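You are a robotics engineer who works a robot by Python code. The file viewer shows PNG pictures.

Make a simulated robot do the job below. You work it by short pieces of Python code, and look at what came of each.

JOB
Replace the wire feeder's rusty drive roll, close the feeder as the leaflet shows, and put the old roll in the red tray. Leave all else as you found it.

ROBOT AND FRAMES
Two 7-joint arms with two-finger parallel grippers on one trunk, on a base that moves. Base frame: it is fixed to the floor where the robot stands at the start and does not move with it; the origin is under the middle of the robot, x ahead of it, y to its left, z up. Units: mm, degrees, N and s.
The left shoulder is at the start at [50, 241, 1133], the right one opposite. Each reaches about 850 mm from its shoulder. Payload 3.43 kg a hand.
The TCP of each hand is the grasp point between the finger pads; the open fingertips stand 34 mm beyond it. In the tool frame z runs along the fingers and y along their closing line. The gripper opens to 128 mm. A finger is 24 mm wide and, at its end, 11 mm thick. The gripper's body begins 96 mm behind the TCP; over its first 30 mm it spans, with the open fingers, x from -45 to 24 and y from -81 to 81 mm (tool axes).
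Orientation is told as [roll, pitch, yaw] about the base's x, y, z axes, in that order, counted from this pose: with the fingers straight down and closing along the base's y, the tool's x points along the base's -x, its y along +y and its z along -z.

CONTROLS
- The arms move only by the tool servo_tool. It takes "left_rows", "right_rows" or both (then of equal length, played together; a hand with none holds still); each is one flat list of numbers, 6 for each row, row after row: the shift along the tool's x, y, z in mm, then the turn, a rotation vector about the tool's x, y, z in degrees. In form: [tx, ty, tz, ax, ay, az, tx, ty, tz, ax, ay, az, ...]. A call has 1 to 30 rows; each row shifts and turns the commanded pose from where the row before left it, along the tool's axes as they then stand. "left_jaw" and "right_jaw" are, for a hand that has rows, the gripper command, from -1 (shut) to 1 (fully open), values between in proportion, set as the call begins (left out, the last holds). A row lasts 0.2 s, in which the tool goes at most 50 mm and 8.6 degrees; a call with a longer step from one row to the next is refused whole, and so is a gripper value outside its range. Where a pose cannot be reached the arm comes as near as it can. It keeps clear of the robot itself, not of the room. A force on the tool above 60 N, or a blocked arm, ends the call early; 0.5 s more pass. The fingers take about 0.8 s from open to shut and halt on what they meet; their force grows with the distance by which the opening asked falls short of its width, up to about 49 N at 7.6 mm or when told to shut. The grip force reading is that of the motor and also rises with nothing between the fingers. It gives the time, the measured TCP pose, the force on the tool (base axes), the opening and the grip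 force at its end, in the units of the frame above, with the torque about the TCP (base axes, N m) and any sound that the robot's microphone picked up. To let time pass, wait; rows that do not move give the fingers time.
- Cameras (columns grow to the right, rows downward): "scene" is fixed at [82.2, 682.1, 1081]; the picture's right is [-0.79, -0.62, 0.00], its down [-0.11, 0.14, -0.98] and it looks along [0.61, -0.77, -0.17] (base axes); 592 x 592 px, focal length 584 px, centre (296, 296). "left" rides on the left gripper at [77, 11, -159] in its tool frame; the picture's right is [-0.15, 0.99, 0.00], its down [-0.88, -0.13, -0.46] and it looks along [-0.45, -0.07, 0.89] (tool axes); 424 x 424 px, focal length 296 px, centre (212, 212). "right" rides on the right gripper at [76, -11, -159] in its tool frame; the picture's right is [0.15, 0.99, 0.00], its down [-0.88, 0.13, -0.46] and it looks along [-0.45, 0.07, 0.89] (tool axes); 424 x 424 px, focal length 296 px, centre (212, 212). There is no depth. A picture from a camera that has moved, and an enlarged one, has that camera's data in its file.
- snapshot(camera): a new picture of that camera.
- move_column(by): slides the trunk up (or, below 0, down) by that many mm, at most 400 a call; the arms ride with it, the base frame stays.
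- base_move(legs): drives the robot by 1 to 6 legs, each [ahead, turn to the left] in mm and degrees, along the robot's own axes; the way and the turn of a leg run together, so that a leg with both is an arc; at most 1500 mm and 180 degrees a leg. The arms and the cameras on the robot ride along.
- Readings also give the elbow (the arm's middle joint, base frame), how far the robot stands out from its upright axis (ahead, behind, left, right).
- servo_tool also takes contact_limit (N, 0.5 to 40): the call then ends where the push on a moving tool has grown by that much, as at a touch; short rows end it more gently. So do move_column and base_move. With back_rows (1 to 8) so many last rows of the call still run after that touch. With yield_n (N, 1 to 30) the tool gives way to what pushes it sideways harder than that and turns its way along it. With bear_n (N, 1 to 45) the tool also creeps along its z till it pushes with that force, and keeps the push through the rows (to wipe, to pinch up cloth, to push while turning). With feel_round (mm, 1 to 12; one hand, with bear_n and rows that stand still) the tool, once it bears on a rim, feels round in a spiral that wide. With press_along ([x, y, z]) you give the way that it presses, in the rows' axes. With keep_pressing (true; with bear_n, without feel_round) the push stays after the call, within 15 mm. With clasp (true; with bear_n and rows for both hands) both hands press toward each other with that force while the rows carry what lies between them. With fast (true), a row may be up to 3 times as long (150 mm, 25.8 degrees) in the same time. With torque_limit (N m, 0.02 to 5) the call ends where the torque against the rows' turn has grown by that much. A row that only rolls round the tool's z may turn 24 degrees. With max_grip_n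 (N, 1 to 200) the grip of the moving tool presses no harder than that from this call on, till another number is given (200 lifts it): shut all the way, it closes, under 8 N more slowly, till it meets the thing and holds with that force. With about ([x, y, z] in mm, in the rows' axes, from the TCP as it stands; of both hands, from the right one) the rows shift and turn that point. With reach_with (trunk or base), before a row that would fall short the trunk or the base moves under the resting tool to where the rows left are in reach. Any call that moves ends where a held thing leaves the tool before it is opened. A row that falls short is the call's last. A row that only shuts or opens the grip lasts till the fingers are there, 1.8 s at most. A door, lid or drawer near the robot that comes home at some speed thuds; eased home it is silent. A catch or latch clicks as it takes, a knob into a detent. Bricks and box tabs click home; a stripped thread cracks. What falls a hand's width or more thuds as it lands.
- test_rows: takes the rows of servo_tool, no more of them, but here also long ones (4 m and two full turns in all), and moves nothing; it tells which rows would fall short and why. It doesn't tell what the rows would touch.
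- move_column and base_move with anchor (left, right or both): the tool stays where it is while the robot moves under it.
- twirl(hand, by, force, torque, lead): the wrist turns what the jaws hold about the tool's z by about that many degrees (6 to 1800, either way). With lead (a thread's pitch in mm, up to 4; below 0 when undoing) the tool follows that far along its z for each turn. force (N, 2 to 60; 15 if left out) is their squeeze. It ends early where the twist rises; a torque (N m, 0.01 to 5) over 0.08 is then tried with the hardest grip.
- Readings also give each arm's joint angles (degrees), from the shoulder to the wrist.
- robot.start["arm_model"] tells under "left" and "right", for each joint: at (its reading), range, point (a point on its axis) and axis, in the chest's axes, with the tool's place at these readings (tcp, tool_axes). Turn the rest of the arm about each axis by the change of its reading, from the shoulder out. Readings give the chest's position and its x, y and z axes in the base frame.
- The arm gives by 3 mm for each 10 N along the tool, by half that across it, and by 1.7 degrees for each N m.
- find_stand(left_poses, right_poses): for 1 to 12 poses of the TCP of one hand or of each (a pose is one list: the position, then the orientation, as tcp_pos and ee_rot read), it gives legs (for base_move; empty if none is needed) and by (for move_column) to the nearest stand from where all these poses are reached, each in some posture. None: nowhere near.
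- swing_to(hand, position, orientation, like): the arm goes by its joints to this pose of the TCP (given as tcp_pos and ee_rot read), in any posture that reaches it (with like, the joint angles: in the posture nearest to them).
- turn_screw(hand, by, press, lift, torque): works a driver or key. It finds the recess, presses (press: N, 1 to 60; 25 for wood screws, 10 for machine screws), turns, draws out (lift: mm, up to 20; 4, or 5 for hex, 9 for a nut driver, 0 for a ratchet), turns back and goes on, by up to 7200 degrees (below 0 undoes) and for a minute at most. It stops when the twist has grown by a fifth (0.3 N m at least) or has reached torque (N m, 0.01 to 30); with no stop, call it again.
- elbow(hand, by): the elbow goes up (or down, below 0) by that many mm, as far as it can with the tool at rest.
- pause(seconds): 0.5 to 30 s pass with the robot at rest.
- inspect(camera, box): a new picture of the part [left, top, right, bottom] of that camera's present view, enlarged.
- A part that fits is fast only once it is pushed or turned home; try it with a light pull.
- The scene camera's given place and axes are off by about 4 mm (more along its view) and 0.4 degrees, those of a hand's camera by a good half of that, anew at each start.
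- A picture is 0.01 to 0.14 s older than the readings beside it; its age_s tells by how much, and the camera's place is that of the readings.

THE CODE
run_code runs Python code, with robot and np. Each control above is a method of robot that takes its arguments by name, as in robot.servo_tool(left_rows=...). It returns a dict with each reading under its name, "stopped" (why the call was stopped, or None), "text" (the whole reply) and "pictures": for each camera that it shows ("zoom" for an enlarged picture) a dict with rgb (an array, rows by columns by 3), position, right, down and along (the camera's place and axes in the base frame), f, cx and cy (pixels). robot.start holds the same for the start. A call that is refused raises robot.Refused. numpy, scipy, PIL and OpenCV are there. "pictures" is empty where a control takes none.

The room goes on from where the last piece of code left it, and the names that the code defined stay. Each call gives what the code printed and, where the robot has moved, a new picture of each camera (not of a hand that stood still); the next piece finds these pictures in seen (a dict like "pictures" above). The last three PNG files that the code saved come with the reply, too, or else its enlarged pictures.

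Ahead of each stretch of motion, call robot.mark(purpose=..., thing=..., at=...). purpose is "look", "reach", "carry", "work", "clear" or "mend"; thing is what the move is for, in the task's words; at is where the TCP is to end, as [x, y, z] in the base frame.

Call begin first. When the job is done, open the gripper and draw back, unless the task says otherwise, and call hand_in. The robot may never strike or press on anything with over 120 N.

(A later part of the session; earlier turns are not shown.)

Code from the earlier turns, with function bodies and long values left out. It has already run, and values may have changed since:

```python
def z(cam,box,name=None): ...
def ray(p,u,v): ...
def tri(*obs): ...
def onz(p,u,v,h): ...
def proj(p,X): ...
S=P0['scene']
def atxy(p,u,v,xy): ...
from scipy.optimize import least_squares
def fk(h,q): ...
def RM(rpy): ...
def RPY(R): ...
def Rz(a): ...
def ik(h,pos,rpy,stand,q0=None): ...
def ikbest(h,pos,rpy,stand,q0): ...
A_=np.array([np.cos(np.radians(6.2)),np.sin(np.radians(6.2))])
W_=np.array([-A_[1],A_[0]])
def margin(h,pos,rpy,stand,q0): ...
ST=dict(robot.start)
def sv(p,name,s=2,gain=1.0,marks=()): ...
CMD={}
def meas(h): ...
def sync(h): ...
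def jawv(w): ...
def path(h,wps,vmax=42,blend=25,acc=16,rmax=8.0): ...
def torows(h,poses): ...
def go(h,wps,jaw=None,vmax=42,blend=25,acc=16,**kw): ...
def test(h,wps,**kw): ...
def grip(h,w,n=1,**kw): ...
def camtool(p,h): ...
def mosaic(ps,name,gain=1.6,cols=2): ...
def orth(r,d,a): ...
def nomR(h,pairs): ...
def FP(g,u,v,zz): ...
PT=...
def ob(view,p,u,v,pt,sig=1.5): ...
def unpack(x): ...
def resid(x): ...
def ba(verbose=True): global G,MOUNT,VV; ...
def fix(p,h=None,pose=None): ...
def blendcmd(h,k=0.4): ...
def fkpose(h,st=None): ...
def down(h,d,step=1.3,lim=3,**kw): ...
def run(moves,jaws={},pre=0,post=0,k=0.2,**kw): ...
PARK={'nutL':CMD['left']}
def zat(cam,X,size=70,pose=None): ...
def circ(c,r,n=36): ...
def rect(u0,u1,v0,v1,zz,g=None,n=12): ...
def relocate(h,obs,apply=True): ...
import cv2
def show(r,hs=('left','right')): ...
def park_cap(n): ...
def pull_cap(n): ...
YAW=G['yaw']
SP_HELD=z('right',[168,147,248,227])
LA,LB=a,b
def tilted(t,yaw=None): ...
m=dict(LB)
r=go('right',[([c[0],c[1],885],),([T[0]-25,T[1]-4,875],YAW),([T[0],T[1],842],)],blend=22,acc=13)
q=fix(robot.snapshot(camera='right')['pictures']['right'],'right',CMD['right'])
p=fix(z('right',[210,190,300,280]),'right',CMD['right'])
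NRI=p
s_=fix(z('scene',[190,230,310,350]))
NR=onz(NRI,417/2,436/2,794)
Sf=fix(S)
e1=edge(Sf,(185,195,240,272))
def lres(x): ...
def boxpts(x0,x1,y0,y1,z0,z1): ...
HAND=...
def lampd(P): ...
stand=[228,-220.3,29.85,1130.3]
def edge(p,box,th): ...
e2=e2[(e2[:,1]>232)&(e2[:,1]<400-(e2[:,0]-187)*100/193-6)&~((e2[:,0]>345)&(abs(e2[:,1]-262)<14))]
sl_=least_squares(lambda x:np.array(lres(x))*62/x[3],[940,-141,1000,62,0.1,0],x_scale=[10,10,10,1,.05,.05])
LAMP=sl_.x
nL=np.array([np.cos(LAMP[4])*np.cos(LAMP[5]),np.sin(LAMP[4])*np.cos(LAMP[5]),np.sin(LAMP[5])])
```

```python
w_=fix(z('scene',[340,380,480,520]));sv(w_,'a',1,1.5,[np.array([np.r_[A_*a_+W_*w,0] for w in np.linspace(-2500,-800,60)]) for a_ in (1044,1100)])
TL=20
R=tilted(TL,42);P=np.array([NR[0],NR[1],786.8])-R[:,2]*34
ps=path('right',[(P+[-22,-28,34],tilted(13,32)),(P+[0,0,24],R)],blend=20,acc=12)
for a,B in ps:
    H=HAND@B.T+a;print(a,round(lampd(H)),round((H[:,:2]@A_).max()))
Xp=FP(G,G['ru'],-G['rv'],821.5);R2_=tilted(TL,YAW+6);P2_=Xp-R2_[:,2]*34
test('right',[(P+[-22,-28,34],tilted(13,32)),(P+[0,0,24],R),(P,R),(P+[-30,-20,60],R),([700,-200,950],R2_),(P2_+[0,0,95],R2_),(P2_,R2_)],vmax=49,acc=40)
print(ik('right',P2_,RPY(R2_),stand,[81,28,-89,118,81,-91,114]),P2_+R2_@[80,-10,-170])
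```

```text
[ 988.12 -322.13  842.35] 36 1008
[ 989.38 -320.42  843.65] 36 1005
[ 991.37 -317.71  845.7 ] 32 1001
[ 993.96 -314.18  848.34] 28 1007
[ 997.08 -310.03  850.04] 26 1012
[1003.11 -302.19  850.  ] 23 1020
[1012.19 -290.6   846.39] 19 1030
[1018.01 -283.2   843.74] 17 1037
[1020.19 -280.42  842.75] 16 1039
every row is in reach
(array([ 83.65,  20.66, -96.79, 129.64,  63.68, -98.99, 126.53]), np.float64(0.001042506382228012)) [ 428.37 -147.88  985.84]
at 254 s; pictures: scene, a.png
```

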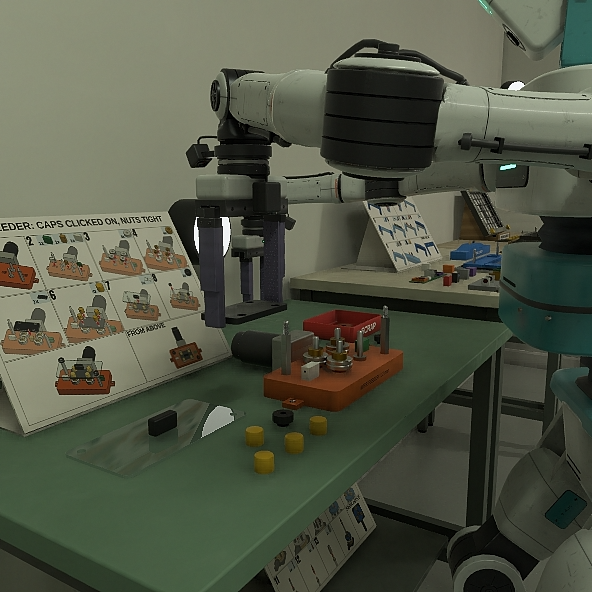

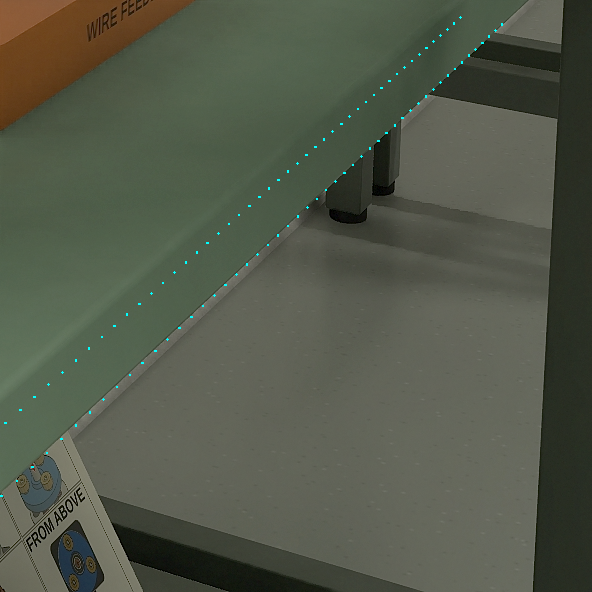

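```python
robot.mark(purpose='reach',thing='new drive roll',at=[float(x) for x in P])
r=go('right',[(P+[-22,-28,36],tilted(13,32)),(P+[0,0,25],R)],blend=20,acc=10,vmax=30,jaw=60)
p=zat('right',NR,110);sv(p,'a',2,1.3,[circ(NR,19),circ(NR,5.5,12)]);NRI2=p
p=zat('scene',NR+[0,0,120],130);sv(p,'b',1.3,1.5)
```

```text
time: 255.9 | tcp_pos: [1020.4, -281.1, 843.3] | ee_rot: [0.0, -19.8, 42.0] | ft_force: [0.2, -0.2, -0.1] | torque: [0.02, -0.01, 0.02] | width: 61.3 | finger_force: 0.0 | joint angles: [78.2, 45.3, -78.1, 46.5, 86.0, -67.3, -12.6]
  > right cmd [1020.19 -280.42  843.75] [ -0. -20.  42.] meas-cmd [ 0.21 -0.68 -0.45] [-0.13  0.15  0.  ] fk-cmd [-0.56 -0.61  0.69]
at 256 s; pictures: scene, right, a.png, b.png
```

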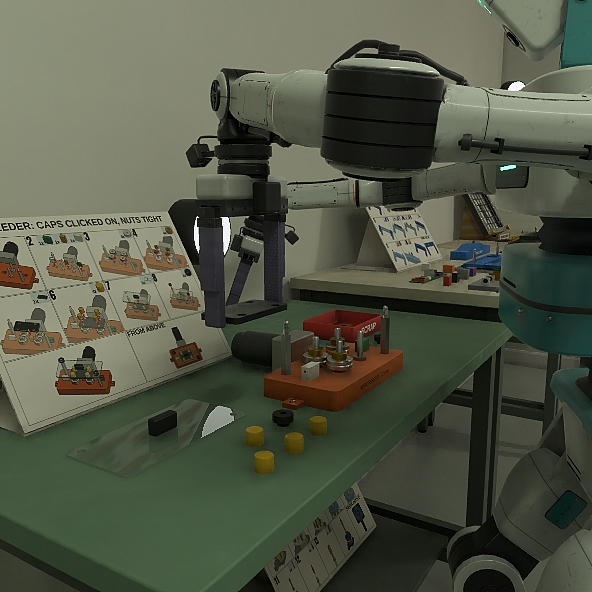

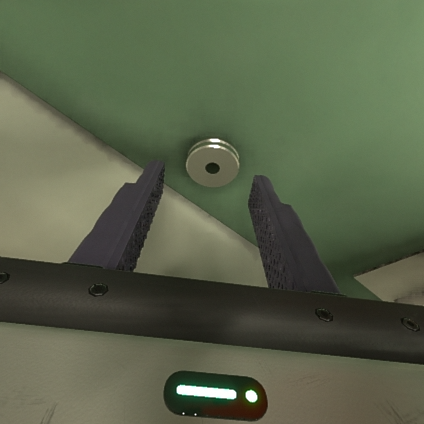

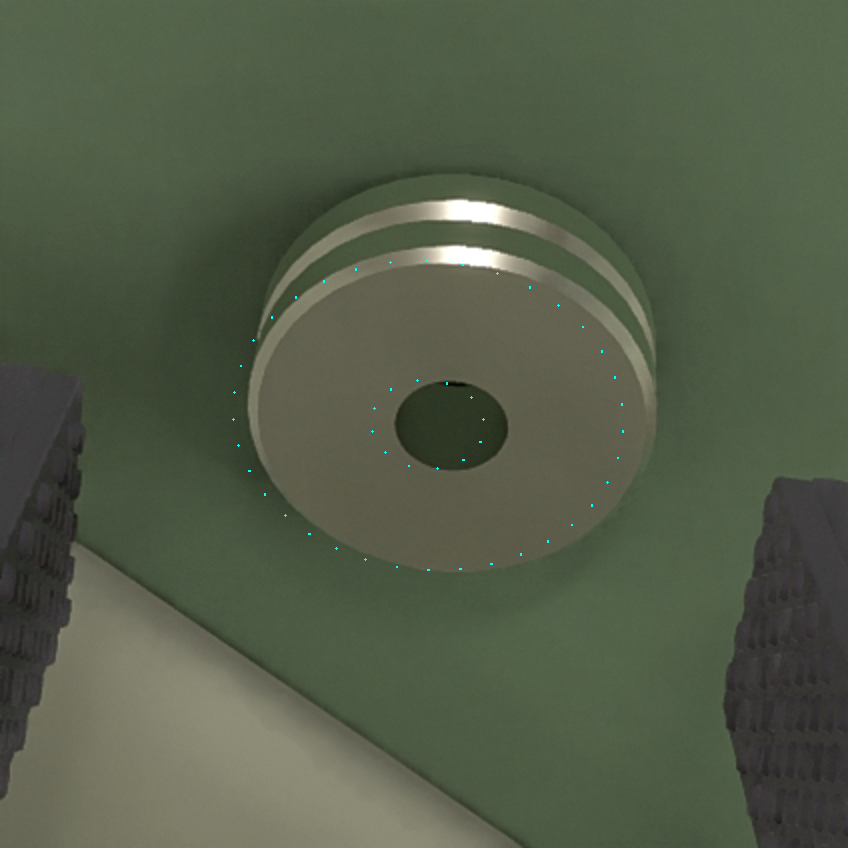

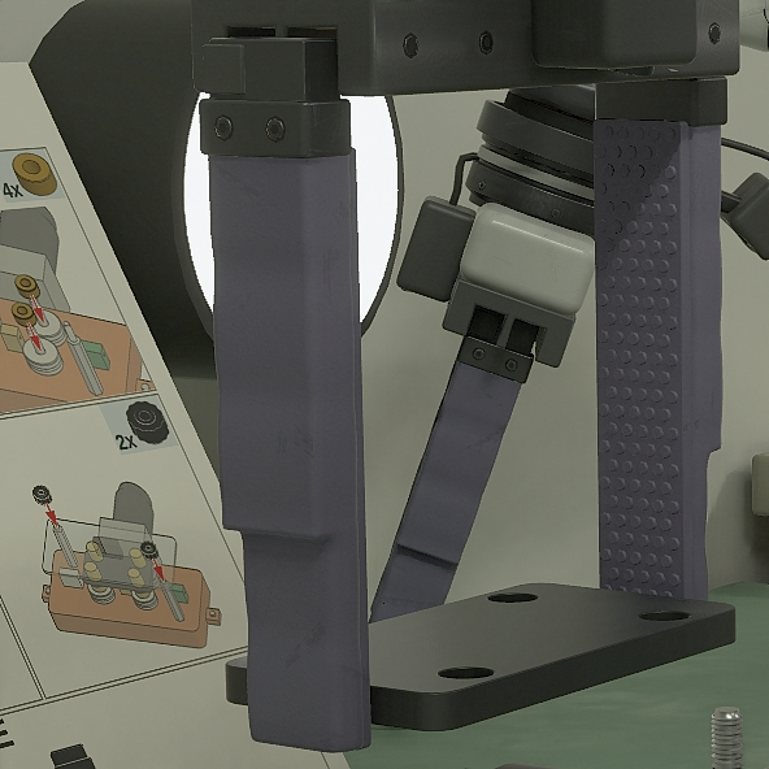

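```python
NR=onz(NRI2,451.5/2,425.5/2,794);print(NR)
P=np.array([NR[0],NR[1],786.6])-R[:,2]*34
r=go('right',[(P+[0,0,14],R),(P,R)],vmax=5,acc=2.5,blend=6,contact_limit=5)
p=zat('right',NR,110);sv(p,'a',1.5,1.3,[circ(NR,19),circ(NR,5.5,12)])
r=grip('right',0,max_grip_n=45)
p=zat('right',NR,80);sv(p,'b',2,1.3,[circ(NR,19),circ(NR,5.5,12)]);NRI3=p;NR_CMD=CMD['right']
```

```text
[1027.01 -271.21  794.  ]
time: 257.7 | tcp_pos: [1018.2, -279.4, 818.6] | ee_rot: [0.0, -19.8, 42.0] | ft_force: [-0.3, 0.4, 0.6] | torque: [0.0, -0.02, 0.01] | width: 61.3 | finger_force: 0.0 | joint angles: [75.4, 44.5, -77.8, 45.6, 85.7, -64.7, -12.8]
  > right cmd [1018.37 -278.99  818.55] [ -0. -20.  42.] meas-cmd [-0.17 -0.41  0.05] [-0.13  0.15 -0.  ] fk-cmd [-1.06 -0.71 -0.22] 
time: 258.8 | tcp_pos: [1018.5, -279.5, 818.3] | ee_rot: [0.2, -19.9, 41.8] | ft_force: [0.2, -0.1, 0.1] | mean force: [0.05, -0.27, 0.22] | torque: [0.0, 0.04, -0.01] | width: 38.8 | finger_force: 48.4 | joint angles: [75.4, 44.4, -77.7, 45.5, 85.7, -64.7, -12.9]
  > right cmd [1018.34 -279.07  818.56] [  0.   -19.96  42.  ] meas-cmd [ 0.16 -0.43 -0.26] [ 0.1   0.17 -0.13] fk-cmd [-0.77  0.24  0.01]
at 259 s; pictures: scene, right, a.png, b.png
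```

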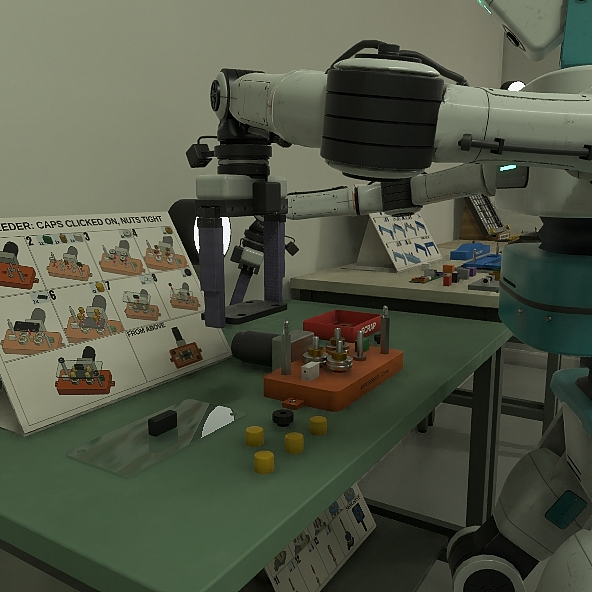

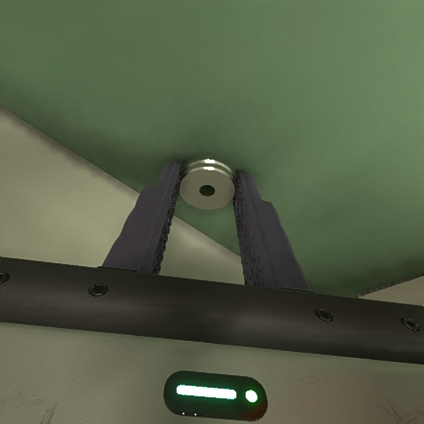

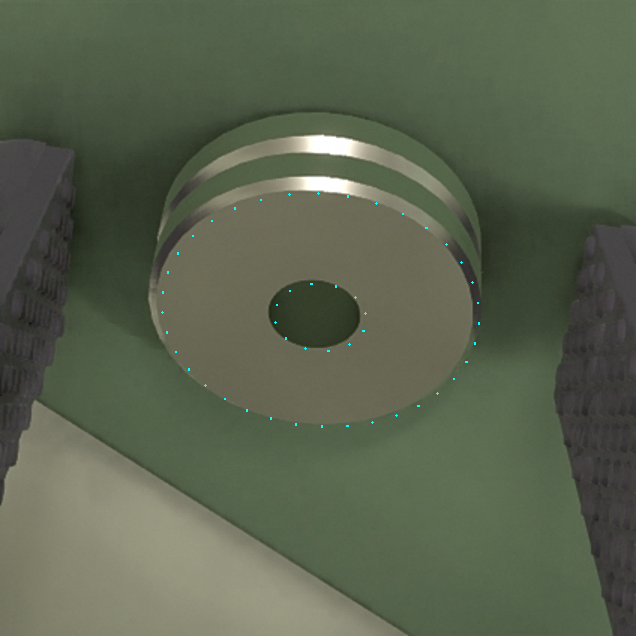

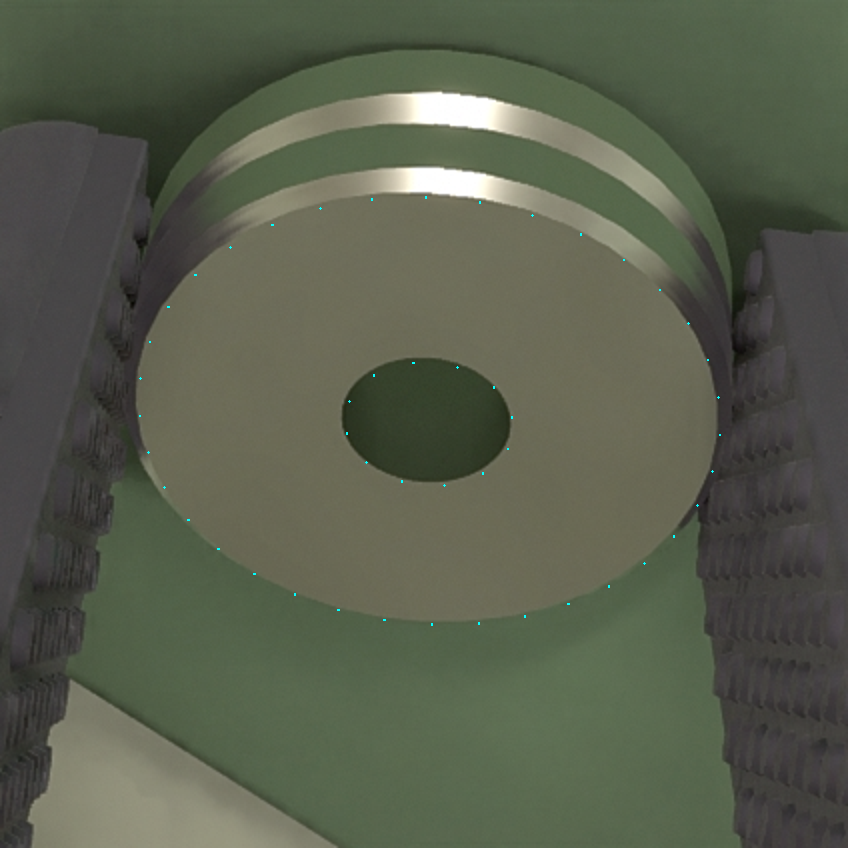

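```python
c,Cc=CMD['right'];NRt=Cc.T@(onz(NRI3,426.5/2,419.5/2,794)-c);print(NRt)
R2_=Rz(YAW+3-42)@Cc
Xp=FP(G,G['ru'],-G['rv'],829);PSEAT=Xp-R2_@NRt
ps=path('right',[(c+[-12,-14,30],),([900,-345,890],Rz(-8)@Cc),([660,-190,962],R2_),(PSEAT+[0,0,108],),(PSEAT+[0,0,50],)],blend=22,acc=10)
print(len(ps),[round(lampd(HAND@B.T+a)) for a,B in ps][:10])
robot.mark(purpose='carry',thing='new drive roll',at=[float(x) for x in PSEAT])
r=run({'right':ps})
def tl(h,x): return CMD[h][0]+CMD[h][1]@x
Xr=tl('right',NRt)
p=zat('right',Xr,80);sv(p,'a',2,1.3,[circ(Xr,19),circ(Xr,5.5,12)]);NRI4=p
n7=('pFL','pBL','nutR','sR');R7=[zat('right',PT[n_](G),40) for n_ in n7];mosaic(R7,'b');print([proj(p_,PT[n_](G)) for p_,n_ in zip(R7,n7)])
p=zat('scene',Xp+[0,0,33],50);sv(p,'c',1.5,1.5,[circ(Xp+[0,0,50],20),circ(Xp+[0,0,36],20),circ(PT['pFR'](G),3.7,12)]);S9=p
```

```text
[-2.21 -0.13 26.88]
19 [20, 23, 32, 54, 86, 115, 130, 148, 170, 196]
time: 263.0 | tcp_pos: [556.9, -109.3, 901.7] | ee_rot: [-0.1, -19.9, 9.2] | ft_force: [0.5, 0.8, -0.4] | torque: [0.01, 0.02, 0.0] | width: 38.8 | finger_force: 48.6 | joint angles: [96.4, 19.3, -96.7, 129.9, 76.7, -95.8, 131.0]
  > right cmd [ 556.87 -109.35  903.51] [  0.04 -19.95   9.07] meas-cmd [ 0.03  0.05 -1.81] [-0.14  0.03  0.08] fk-cmd [ 0.   -0.66 -1.54] 
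[array([213.32, 208.2 ]), array([216.63, 212.95]), array([213.93, 209.64]), array([210.08, 208.33])]
at 263 s; pictures: scene, right, a.png, b.png, c.png
```

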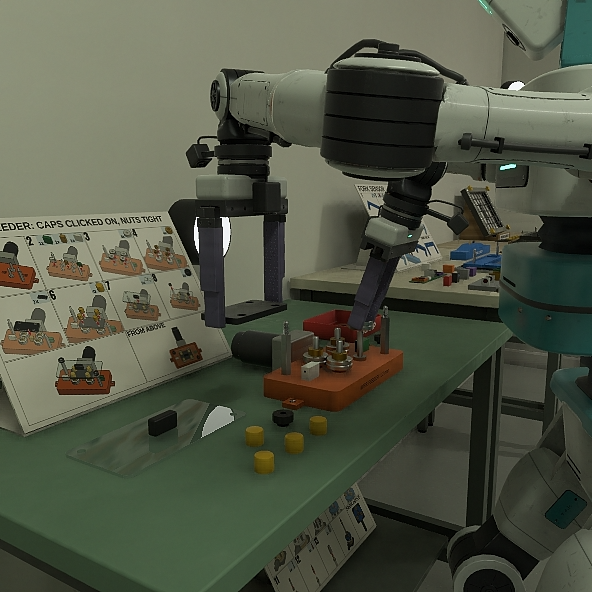

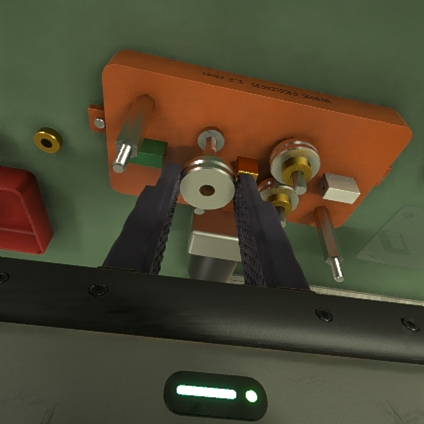

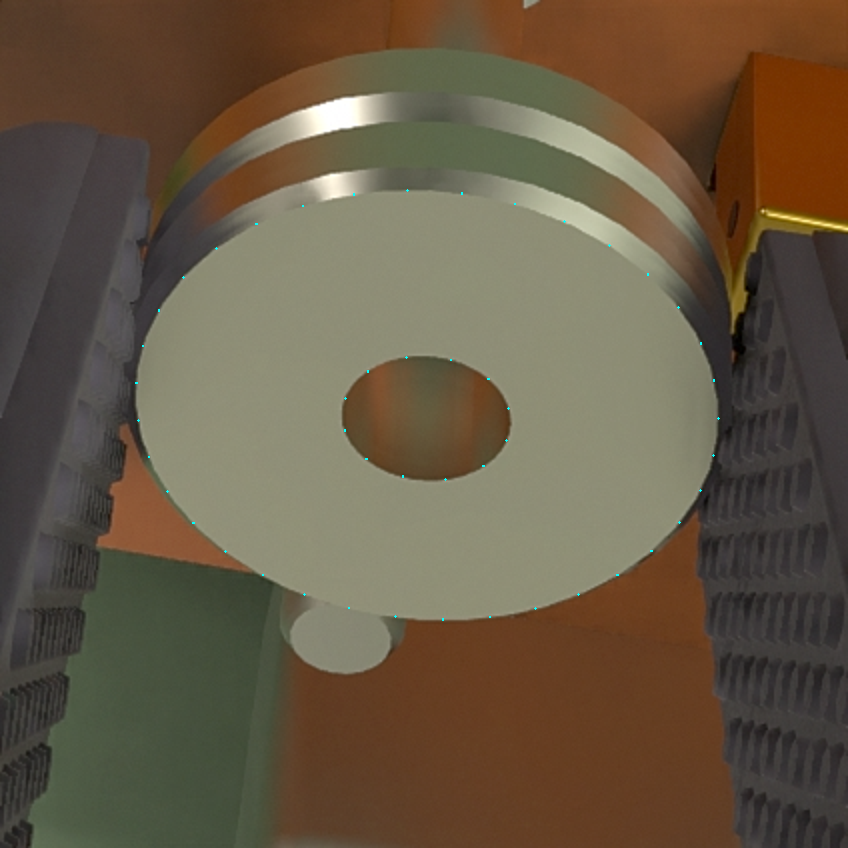

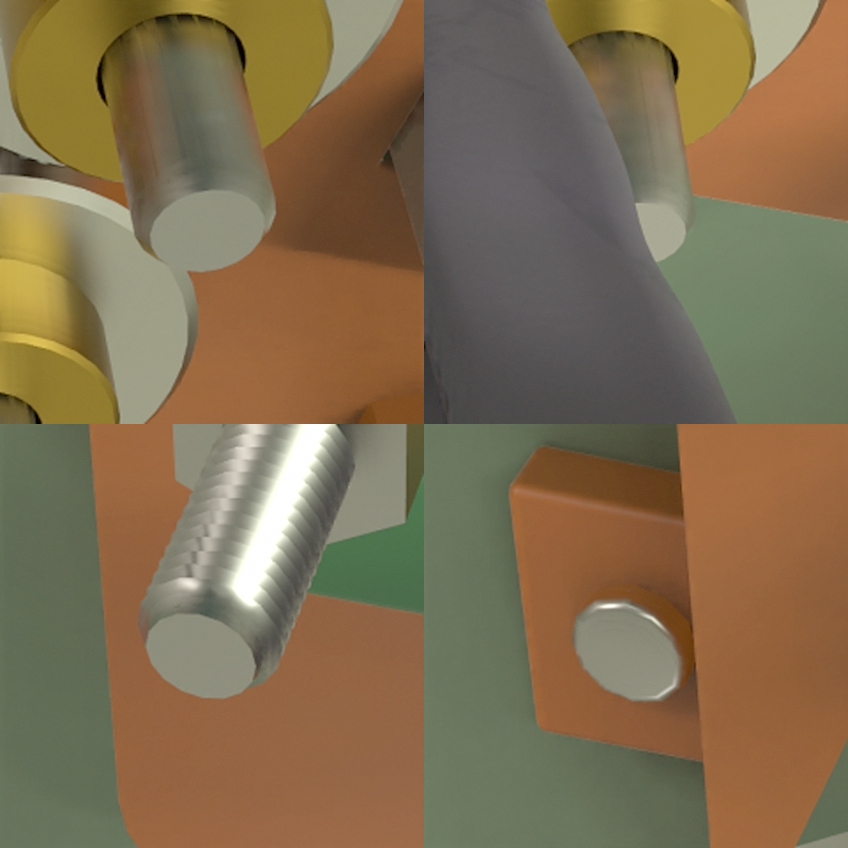

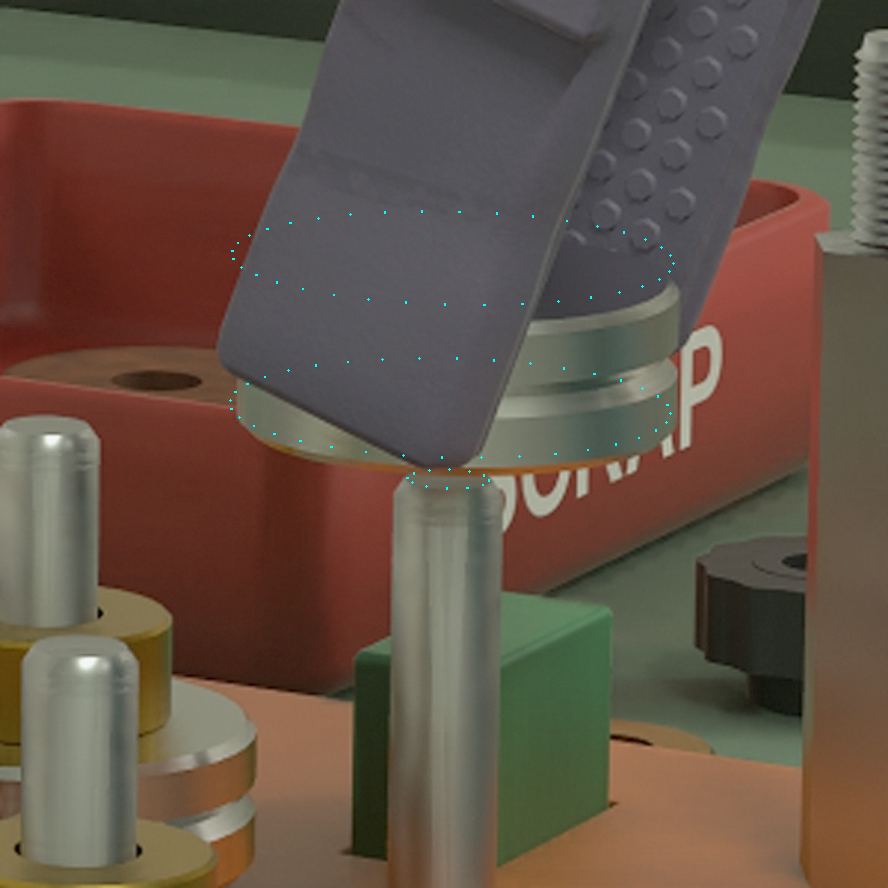

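```python
Pz=relocate('right',[(R7[0],207.5,230,PT['pFL'](G)),(R7[2],201,656-424,PT['nutR'](G)),(R7[3],628-424,652-424,PT['sR'](G)),(NRI4,341/2,639/2,PT['pBR'](G))],False)
Xr=Pz[0]+Pz[1]@NRt;print(Xr-Xp)
print((proj(S9,circ(Xr-[0,0,12],20,360))*1.5)[:,0].min(),(proj(S9,circ(Xr-[0,0,12],20,360))*1.5)[:,0].max())
```

```text
relocated [ 556.06 -109.05  901.77] [ -0.07 -19.84   9.13] d [-0.81  0.29 -1.38] res [ 0.06  0.01  0.36  0.72 -0.08 -1.   -0.34 -0.4 ]
[-0.84  0.25 48.24]
236.26068165919006 676.9562934481756
at 263 s; pictures: none, as the robot has not moved
```

```python
CMD['right']=(Pz[0],CMD['right'][1]);Cc=CMD['right'][1];PSEAT=Xp-Cc@NRt
hs=[47.3,46,44.7,43.4,42.1,40.8,39.3,37,34,30,25.5,21,16.5,12,8,5,3,1.7,0.5,-0.7,-1.9,-3.1,-4.3]
r=run({'right':[(PSEAT+[0,0,h_],Cc) for h_ in hs]},contact_limit=4)
print(CMD['right'][0]-PSEAT)
p=zat('scene',Xp+[0,0,10],50);sv(p,'c',1.5,1.5,[circ(Xp,19),circ(Xp-[0,0,13],20)])
p=zat('right',Xp,130);sv(p,'a',1.5,1.3,[circ(Xp,19)])
```

```text
time: 267.6 | tcp_pos: [557.2, -109.2, 853.9] | ee_rot: [0.0, -19.9, 9.2] | ft_force: [-1.5, -1.0, -0.2] | torque: [-0.01, 0.05, -0.01] | width: 38.8 | finger_force: 48.6 | joint angles: [91.2, 18.8, -102.6, 128.7, 68.3, -93.1, 132.1] | stopped in row 21 (right hand): the force on the tool changed by as much as was asked; the commanded pose now lies on the row's line, as far along as the tool got
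  > right cmd [ 556.87 -109.34  853.9 ] [  0.01 -19.94   9.1 ] meas-cmd [ 0.33  0.14 -0.  ] [-0.02  0.04  0.1 ] fk-cmd [ 1.71 -0.61  1.36] STOP
[0.07 0.03 0.39]
at 268 s; pictures: scene, right, c.png, a.png
```

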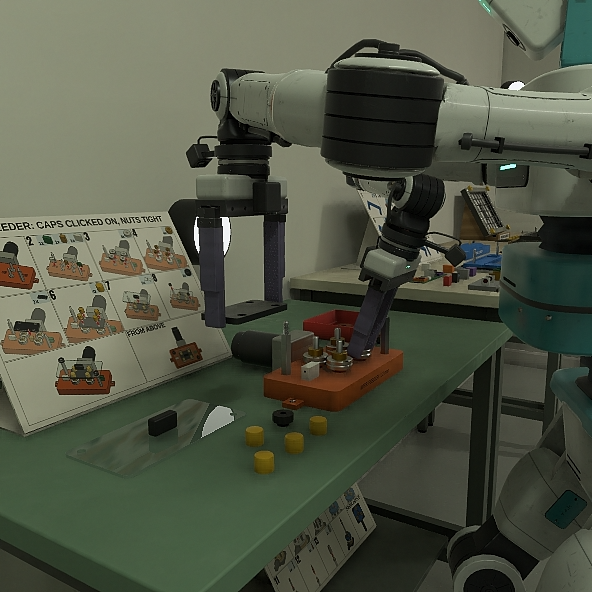

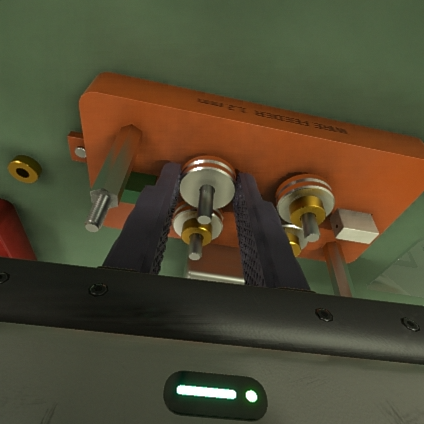

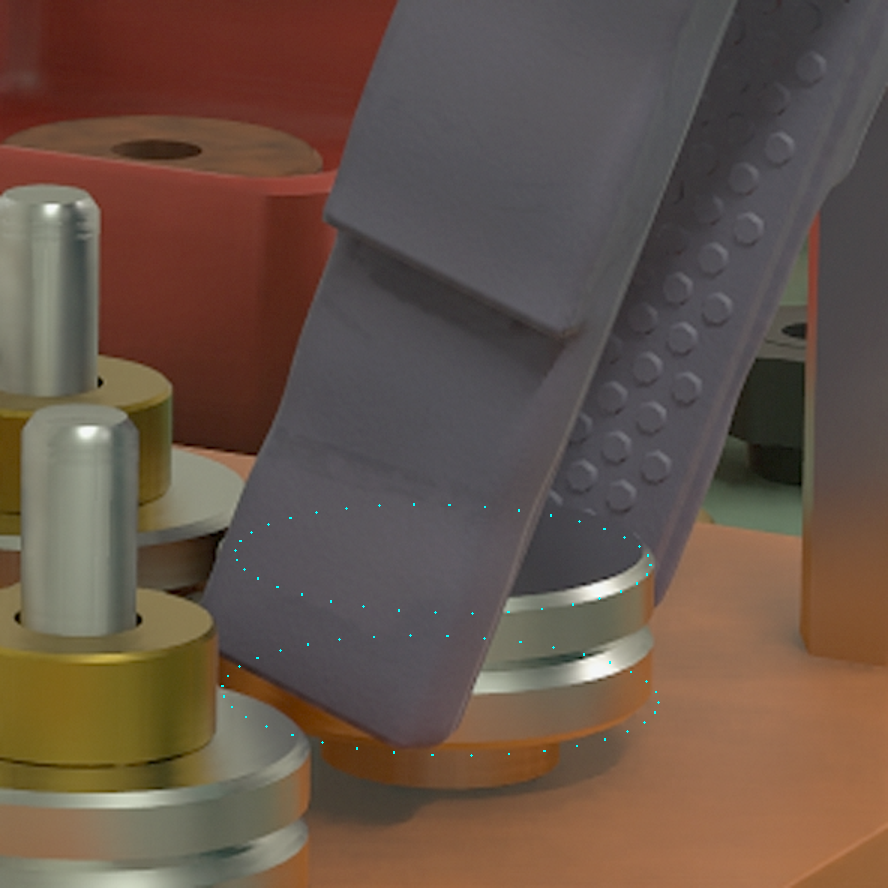

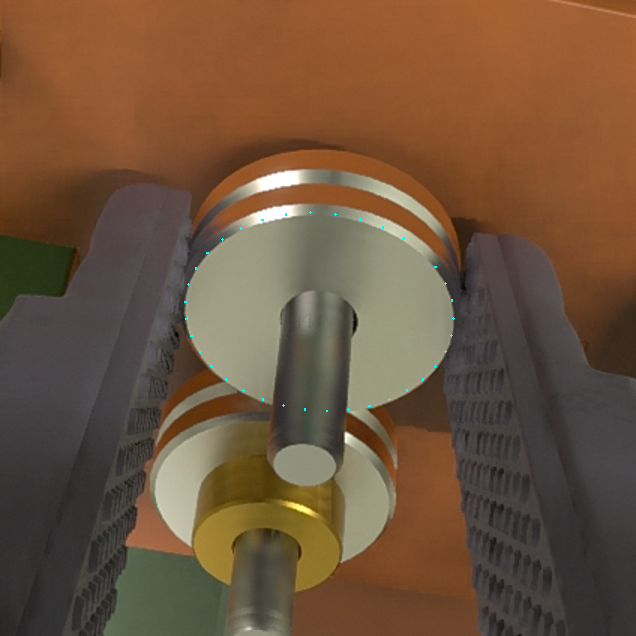

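```python
c=PARK['spacer'][0];Xs=np.array([c[0],c[1],790.])
p=zat('right',Xs,50);sv(p,'a',1,1.3,[circ(Xs,12)])
q=fix(robot.snapshot(camera='scene')['pictures']['scene'])
p=fix(z('scene',[130,320,350,540]));sv(p,'b',1.5,1.3,[circ(np.r_[PARK[k][0][:2],798.5],10.5) for k in ('FL','BL','FR','BR')]+[circ(np.r_[PARK['nutL'][0][:2],796],14)])
```

```text
at 268 s; pictures: a.png, b.png
```

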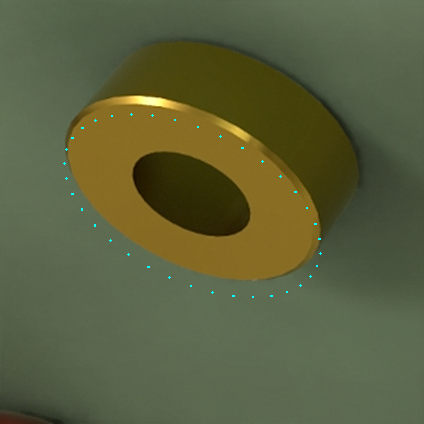

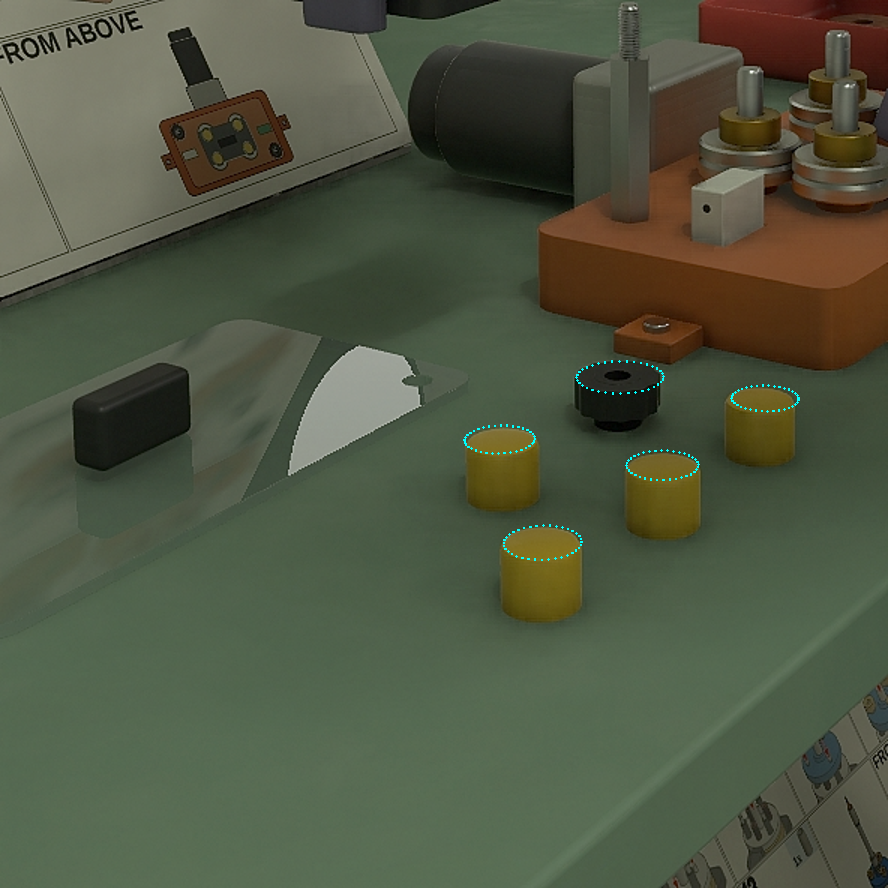

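```python
c=CMD['right'][0];s_=PARK['spacer'][0]
robot.mark(purpose='clear',thing='new drive roll',at=[c[0],c[1],945])
r=grip('right',46)
robot.mark(purpose='reach',thing='spacer',at=[s_[0],s_[1],816.5])
r=go('right',[([c[0],c[1],952],),([s_[0],s_[1],945],YAW),([s_[0],s_[1],816.8],)],blend=20,acc=10)
p=zat('right',Xs,100);sv(p,'a',1.2,1.3,[circ(Xs,12)])
r=grip('right',0,max_grip_n=30)
SP_HELD2=z('right',[168,147,248,227]);mosaic([SP_HELD,SP_HELD2],'b')
p=zat('scene',FP(G,0,0,845),80);sv(p,'c',1.4,1.5)
```

```text
time: 268.4 | tcp_pos: [557.3, -109.0, 853.9] | ee_rot: [0.0, -19.9, 9.2] | ft_force: [0.3, 0.2, -0.6] | mean force: [-0.61, -0.47, 0.11] | torque: [-0.02, 0.01, 0.03] | width: 45.8 | finger_force: 0.0 | joint angles: [91.2, 18.8, -102.6, 128.7, 68.3, -93.1, 132.0]
  > right cmd [ 556.94 -109.31  853.9 ] [  0.01 -19.93   9.12] meas-cmd [ 0.36  0.31 -0.  ] [-0.01  0.03  0.08] fk-cmd [ 1.71 -0.57  1.33] 
time: 271.3 | tcp_pos: [637.7, -254.8, 816.8] | ee_rot: [-0.2, 0.1, 6.0] | ft_force: [0.0, 0.2, 0.6] | torque: [0.02, -0.01, -0.02] | width: 45.8 | finger_force: 0.0 | joint angles: [80.4, 61.2, -96.2, 129.0, 77.2, -81.9, 92.9]
  > right cmd [ 639.94 -254.92  816.8 ] [0.   0.   6.11] meas-cmd [-2.24  0.12  0.  ] [-0.21  0.08 -0.11] fk-cmd [-1.13 -1.03  0.23] 
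time: 272.7 | tcp_pos: [637.9, -254.7, 816.6] | ee_rot: [-0.2, 0.1, 6.0] | ft_force: [-0.4, -1.0, 0.9] | mean force: [0.38, -0.29, 0.1] | torque: [-0.04, -0.02, 0.02] | width: 23.0 | finger_force: 27.2 | joint angles: [80.4, 61.2, -96.2, 128.9, 77.2, -81.8, 92.8]
  > right cmd [ 639.49 -254.9   816.8 ] [-0.04  0.02  6.09] meas-cmd [-1.59  0.2  -0.2 ] [-0.17  0.06 -0.09] fk-cmd [-0.16 -0.7   0.15]
at 273 s; pictures: scene, right, a.png, b.png, c.png
```

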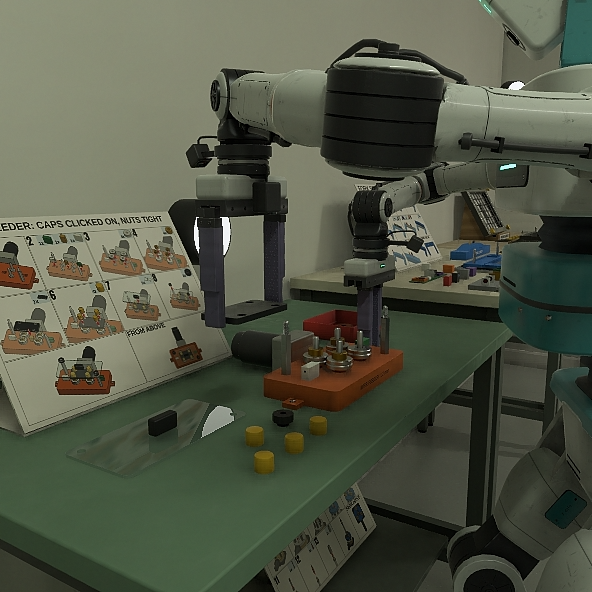

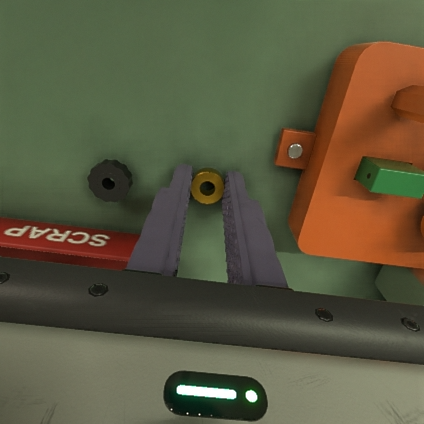

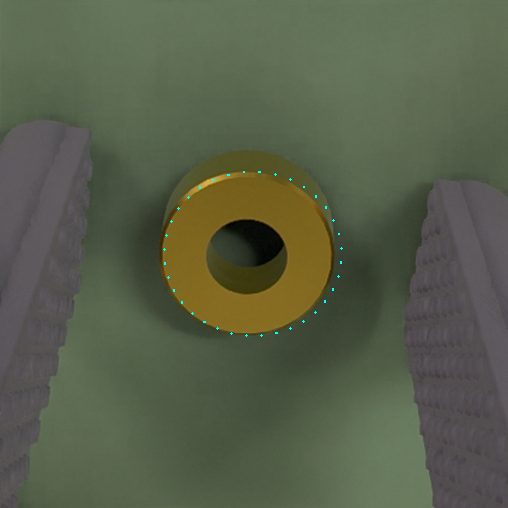

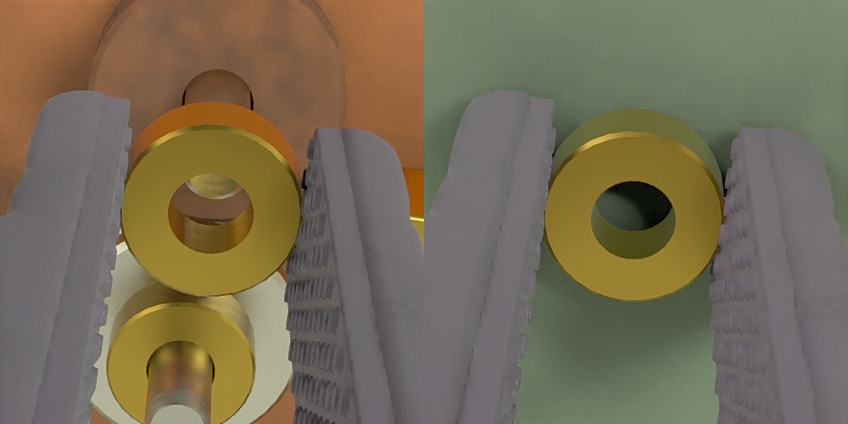

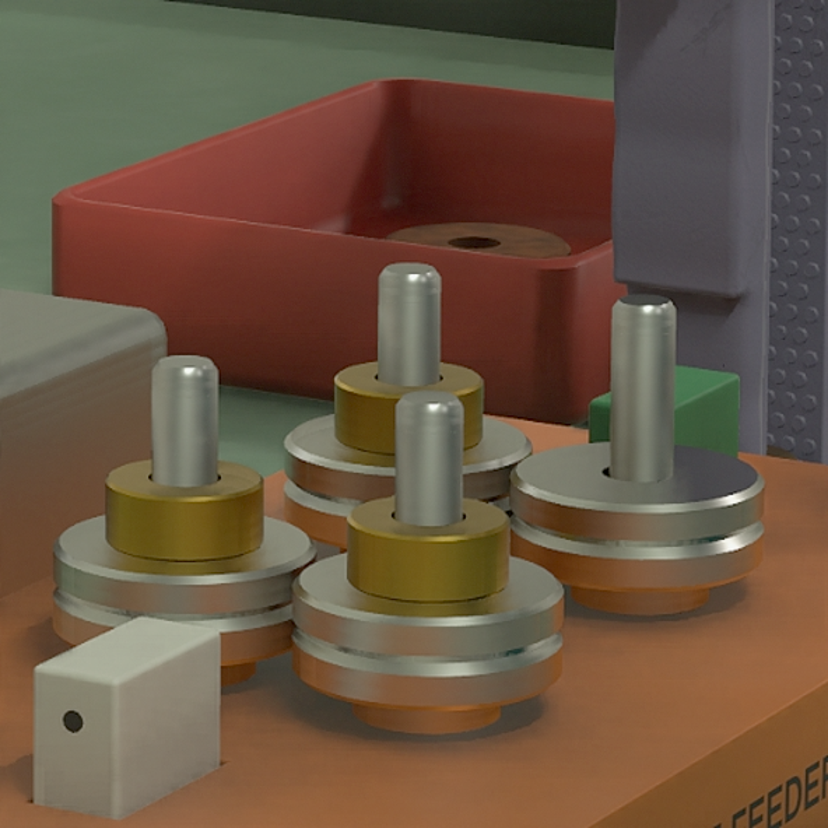

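```python
I0=(np.zeros(3),np.eye(3))
def intool(h,p,u,v,zt): return onz(fix(p,h,I0),u,v,zt)
SPt=intool('right',SP_HELD2,633.5-424,219.5,26.7);print(SPt,intool('right',SP_HELD,211,213.5,26))
Xp=FP(G,G['ru'],-G['rv'],839.5);Cc=RM([0,0,YAW]);PSEAT=Xp-Cc@SPt;c=CMD['right'][0]
robot.mark(purpose='carry',thing='spacer',at=[float(x) for x in PSEAT])
r=go('right',[([c[0],c[1],943],),([PSEAT[0],PSEAT[1],948],YAW),(PSEAT+[0,0,35],)],blend=20,acc=11)
Xr=tl('right',SPt)
n7=('pFL','pBR','nutR');R7=[zat('right',PT[n_](G),40) for n_ in n7];mosaic(R7+[z('right',[168,147,248,227])],'b');print([proj(p_,PT[n_](G)) for p_,n_ in zip(R7,n7)])
p=zat('scene',Xp+[0,0,23],50);sv(p,'c',1.5,1.5,[circ(Xp+[0,0,35],12),circ(Xp+[0,0,25],12),circ(PT['pFR'](G),3.7,12)]);S9=p
```

```text
[-0.51 -0.17 26.7 ] [ 0.64 -0.13 26.  ]
time: 275.6 | tcp_pos: [569.4, -105.9, 901.8] | ee_rot: [0.0, 0.0, 6.0] | ft_force: [-0.5, -0.2, 0.4] | torque: [-0.05, -0.01, 0.0] | width: 23.0 | finger_force: 26.6 | joint angles: [91.7, 28.4, -90.1, 118.6, 91.6, -89.9, 114.1]
  > right cmd [ 567.47 -107.57  901.2 ] [0.   0.   6.11] meas-cmd [1.93 1.67 0.6 ] [ 0.    0.   -0.11] fk-cmd [1.66 0.26 1.97] 
[array([210.68, 215.81]), array([213.43, 216.33]), array([211.97, 210.49])]
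at 276 s; pictures: scene, right, b.png, c.png
```

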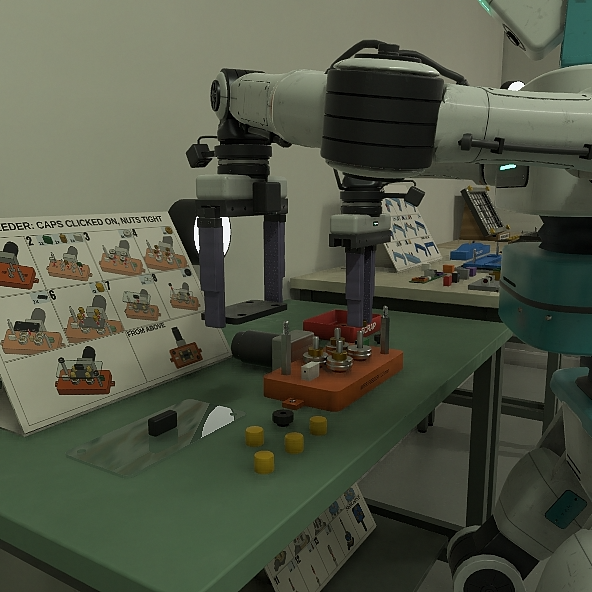

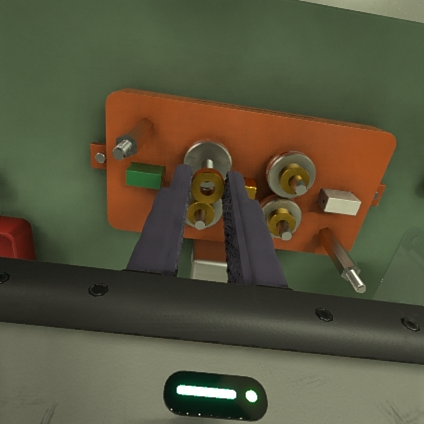

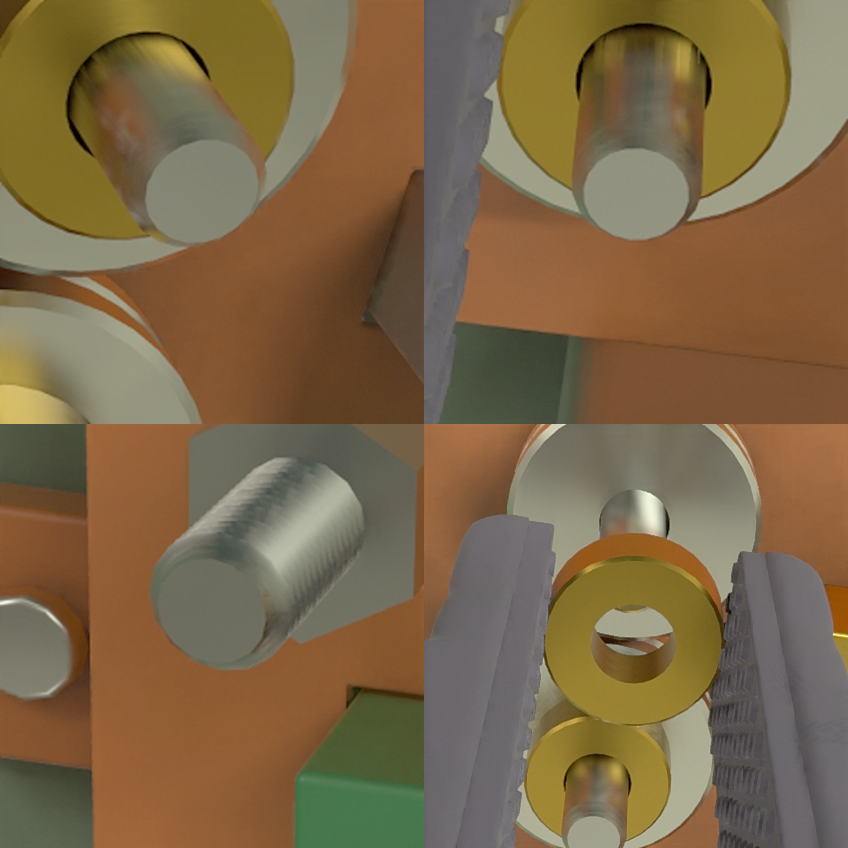

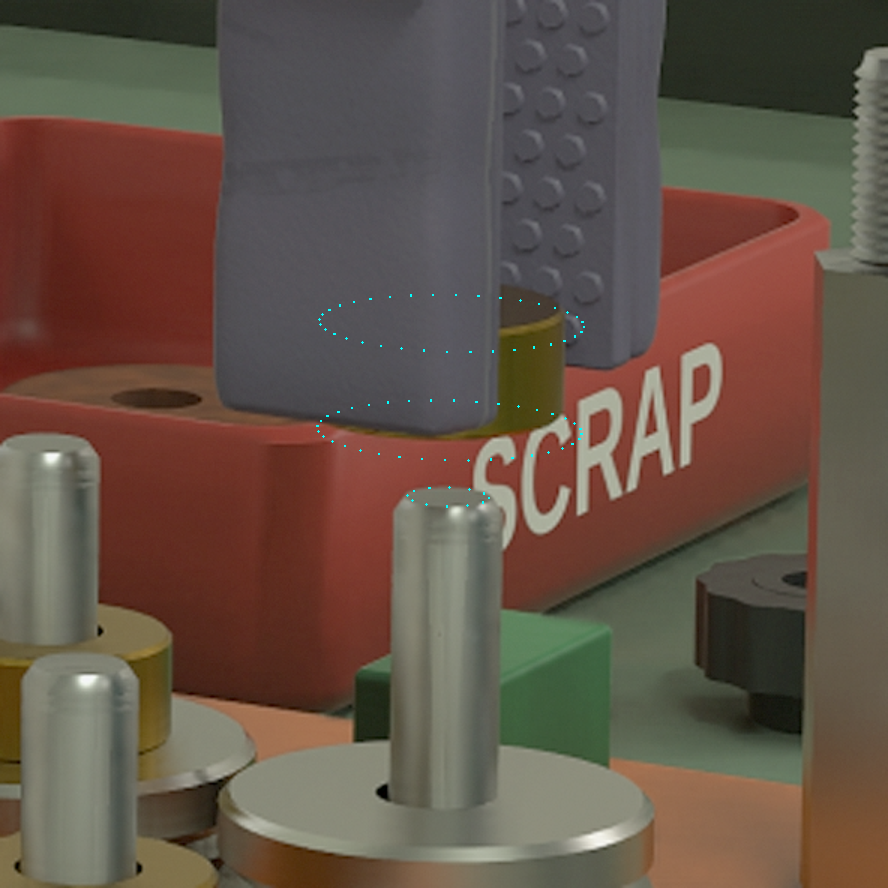

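```python
Pz=relocate('right',[(R7[0],202.5,191.5,PT['pFL'](G)),(R7[1],636-424,194,PT['pBR'](G)),(R7[2],210,608-424,PT['nutR'](G))],False)
Xr=Pz[0]+Pz[1]@SPt;print(Xr-Xp)
er=(proj(S9,circ(Xr-[0,0,5],12,360))*1.5)[:,0].max();print('edge',er,'seen 565')
assert abs(er-565)<6
CMD['right']=(Pz[0],CMD['right'][1]);Cc=CMD['right'][1];PSEAT=Xp-Cc@SPt
hs=[35,33,31.4,30.1,28.8,27.5,26.2,24,21,17,12.5,8,5,3,1.7,0.5,-0.7,-1.9,-3.1,-4.3]
r=run({'right':[(PSEAT+[0,0,h_],Cc) for h_ in hs]},contact_limit=4)
print(CMD['right'][0]-PSEAT)
p=zat('scene',Xp+[0,0,5],50);sv(p,'c',1.2,1.5,[circ(Xp,12)])
p=zat('right',Xp,130);sv(p,'a',1.5,1.3,[circ(Xp,12)])
```

```text
relocated [ 568.94 -106.66  902.64] [ 0.01 -0.    6.02] d [1.08 0.58 1.32] res [ 0.64  0.15 -0.62  0.01 -0.09  0.04]
[ 1.47  0.92 36.44]
edge 564.1195112722884 seen 565
time: 279.7 | tcp_pos: [566.8, -107.4, 866.5] | ee_rot: [0.0, 0.0, 6.0] | ft_force: [-0.2, 0.3, 1.0] | torque: [-0.01, 0.0, -0.02] | width: 23.0 | finger_force: 27.2 | joint angles: [87.9, 28.4, -93.2, 118.8, 86.3, -87.3, 114.5] | stopped in row 18 (right hand): the force on the tool changed by as much as was asked; the commanded pose now lies on the row's line, as far along as the tool got
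  > right cmd [ 567.47 -107.57  866.5 ] [0.   0.   6.09] meas-cmd [-0.67  0.17 -0.  ] [ 0.    0.   -0.09] fk-cmd [ 0.23 -1.35  0.84] STOP
[-0.13  0.03  0.3 ]
at 280 s; pictures: scene, right, c.png, a.png
```

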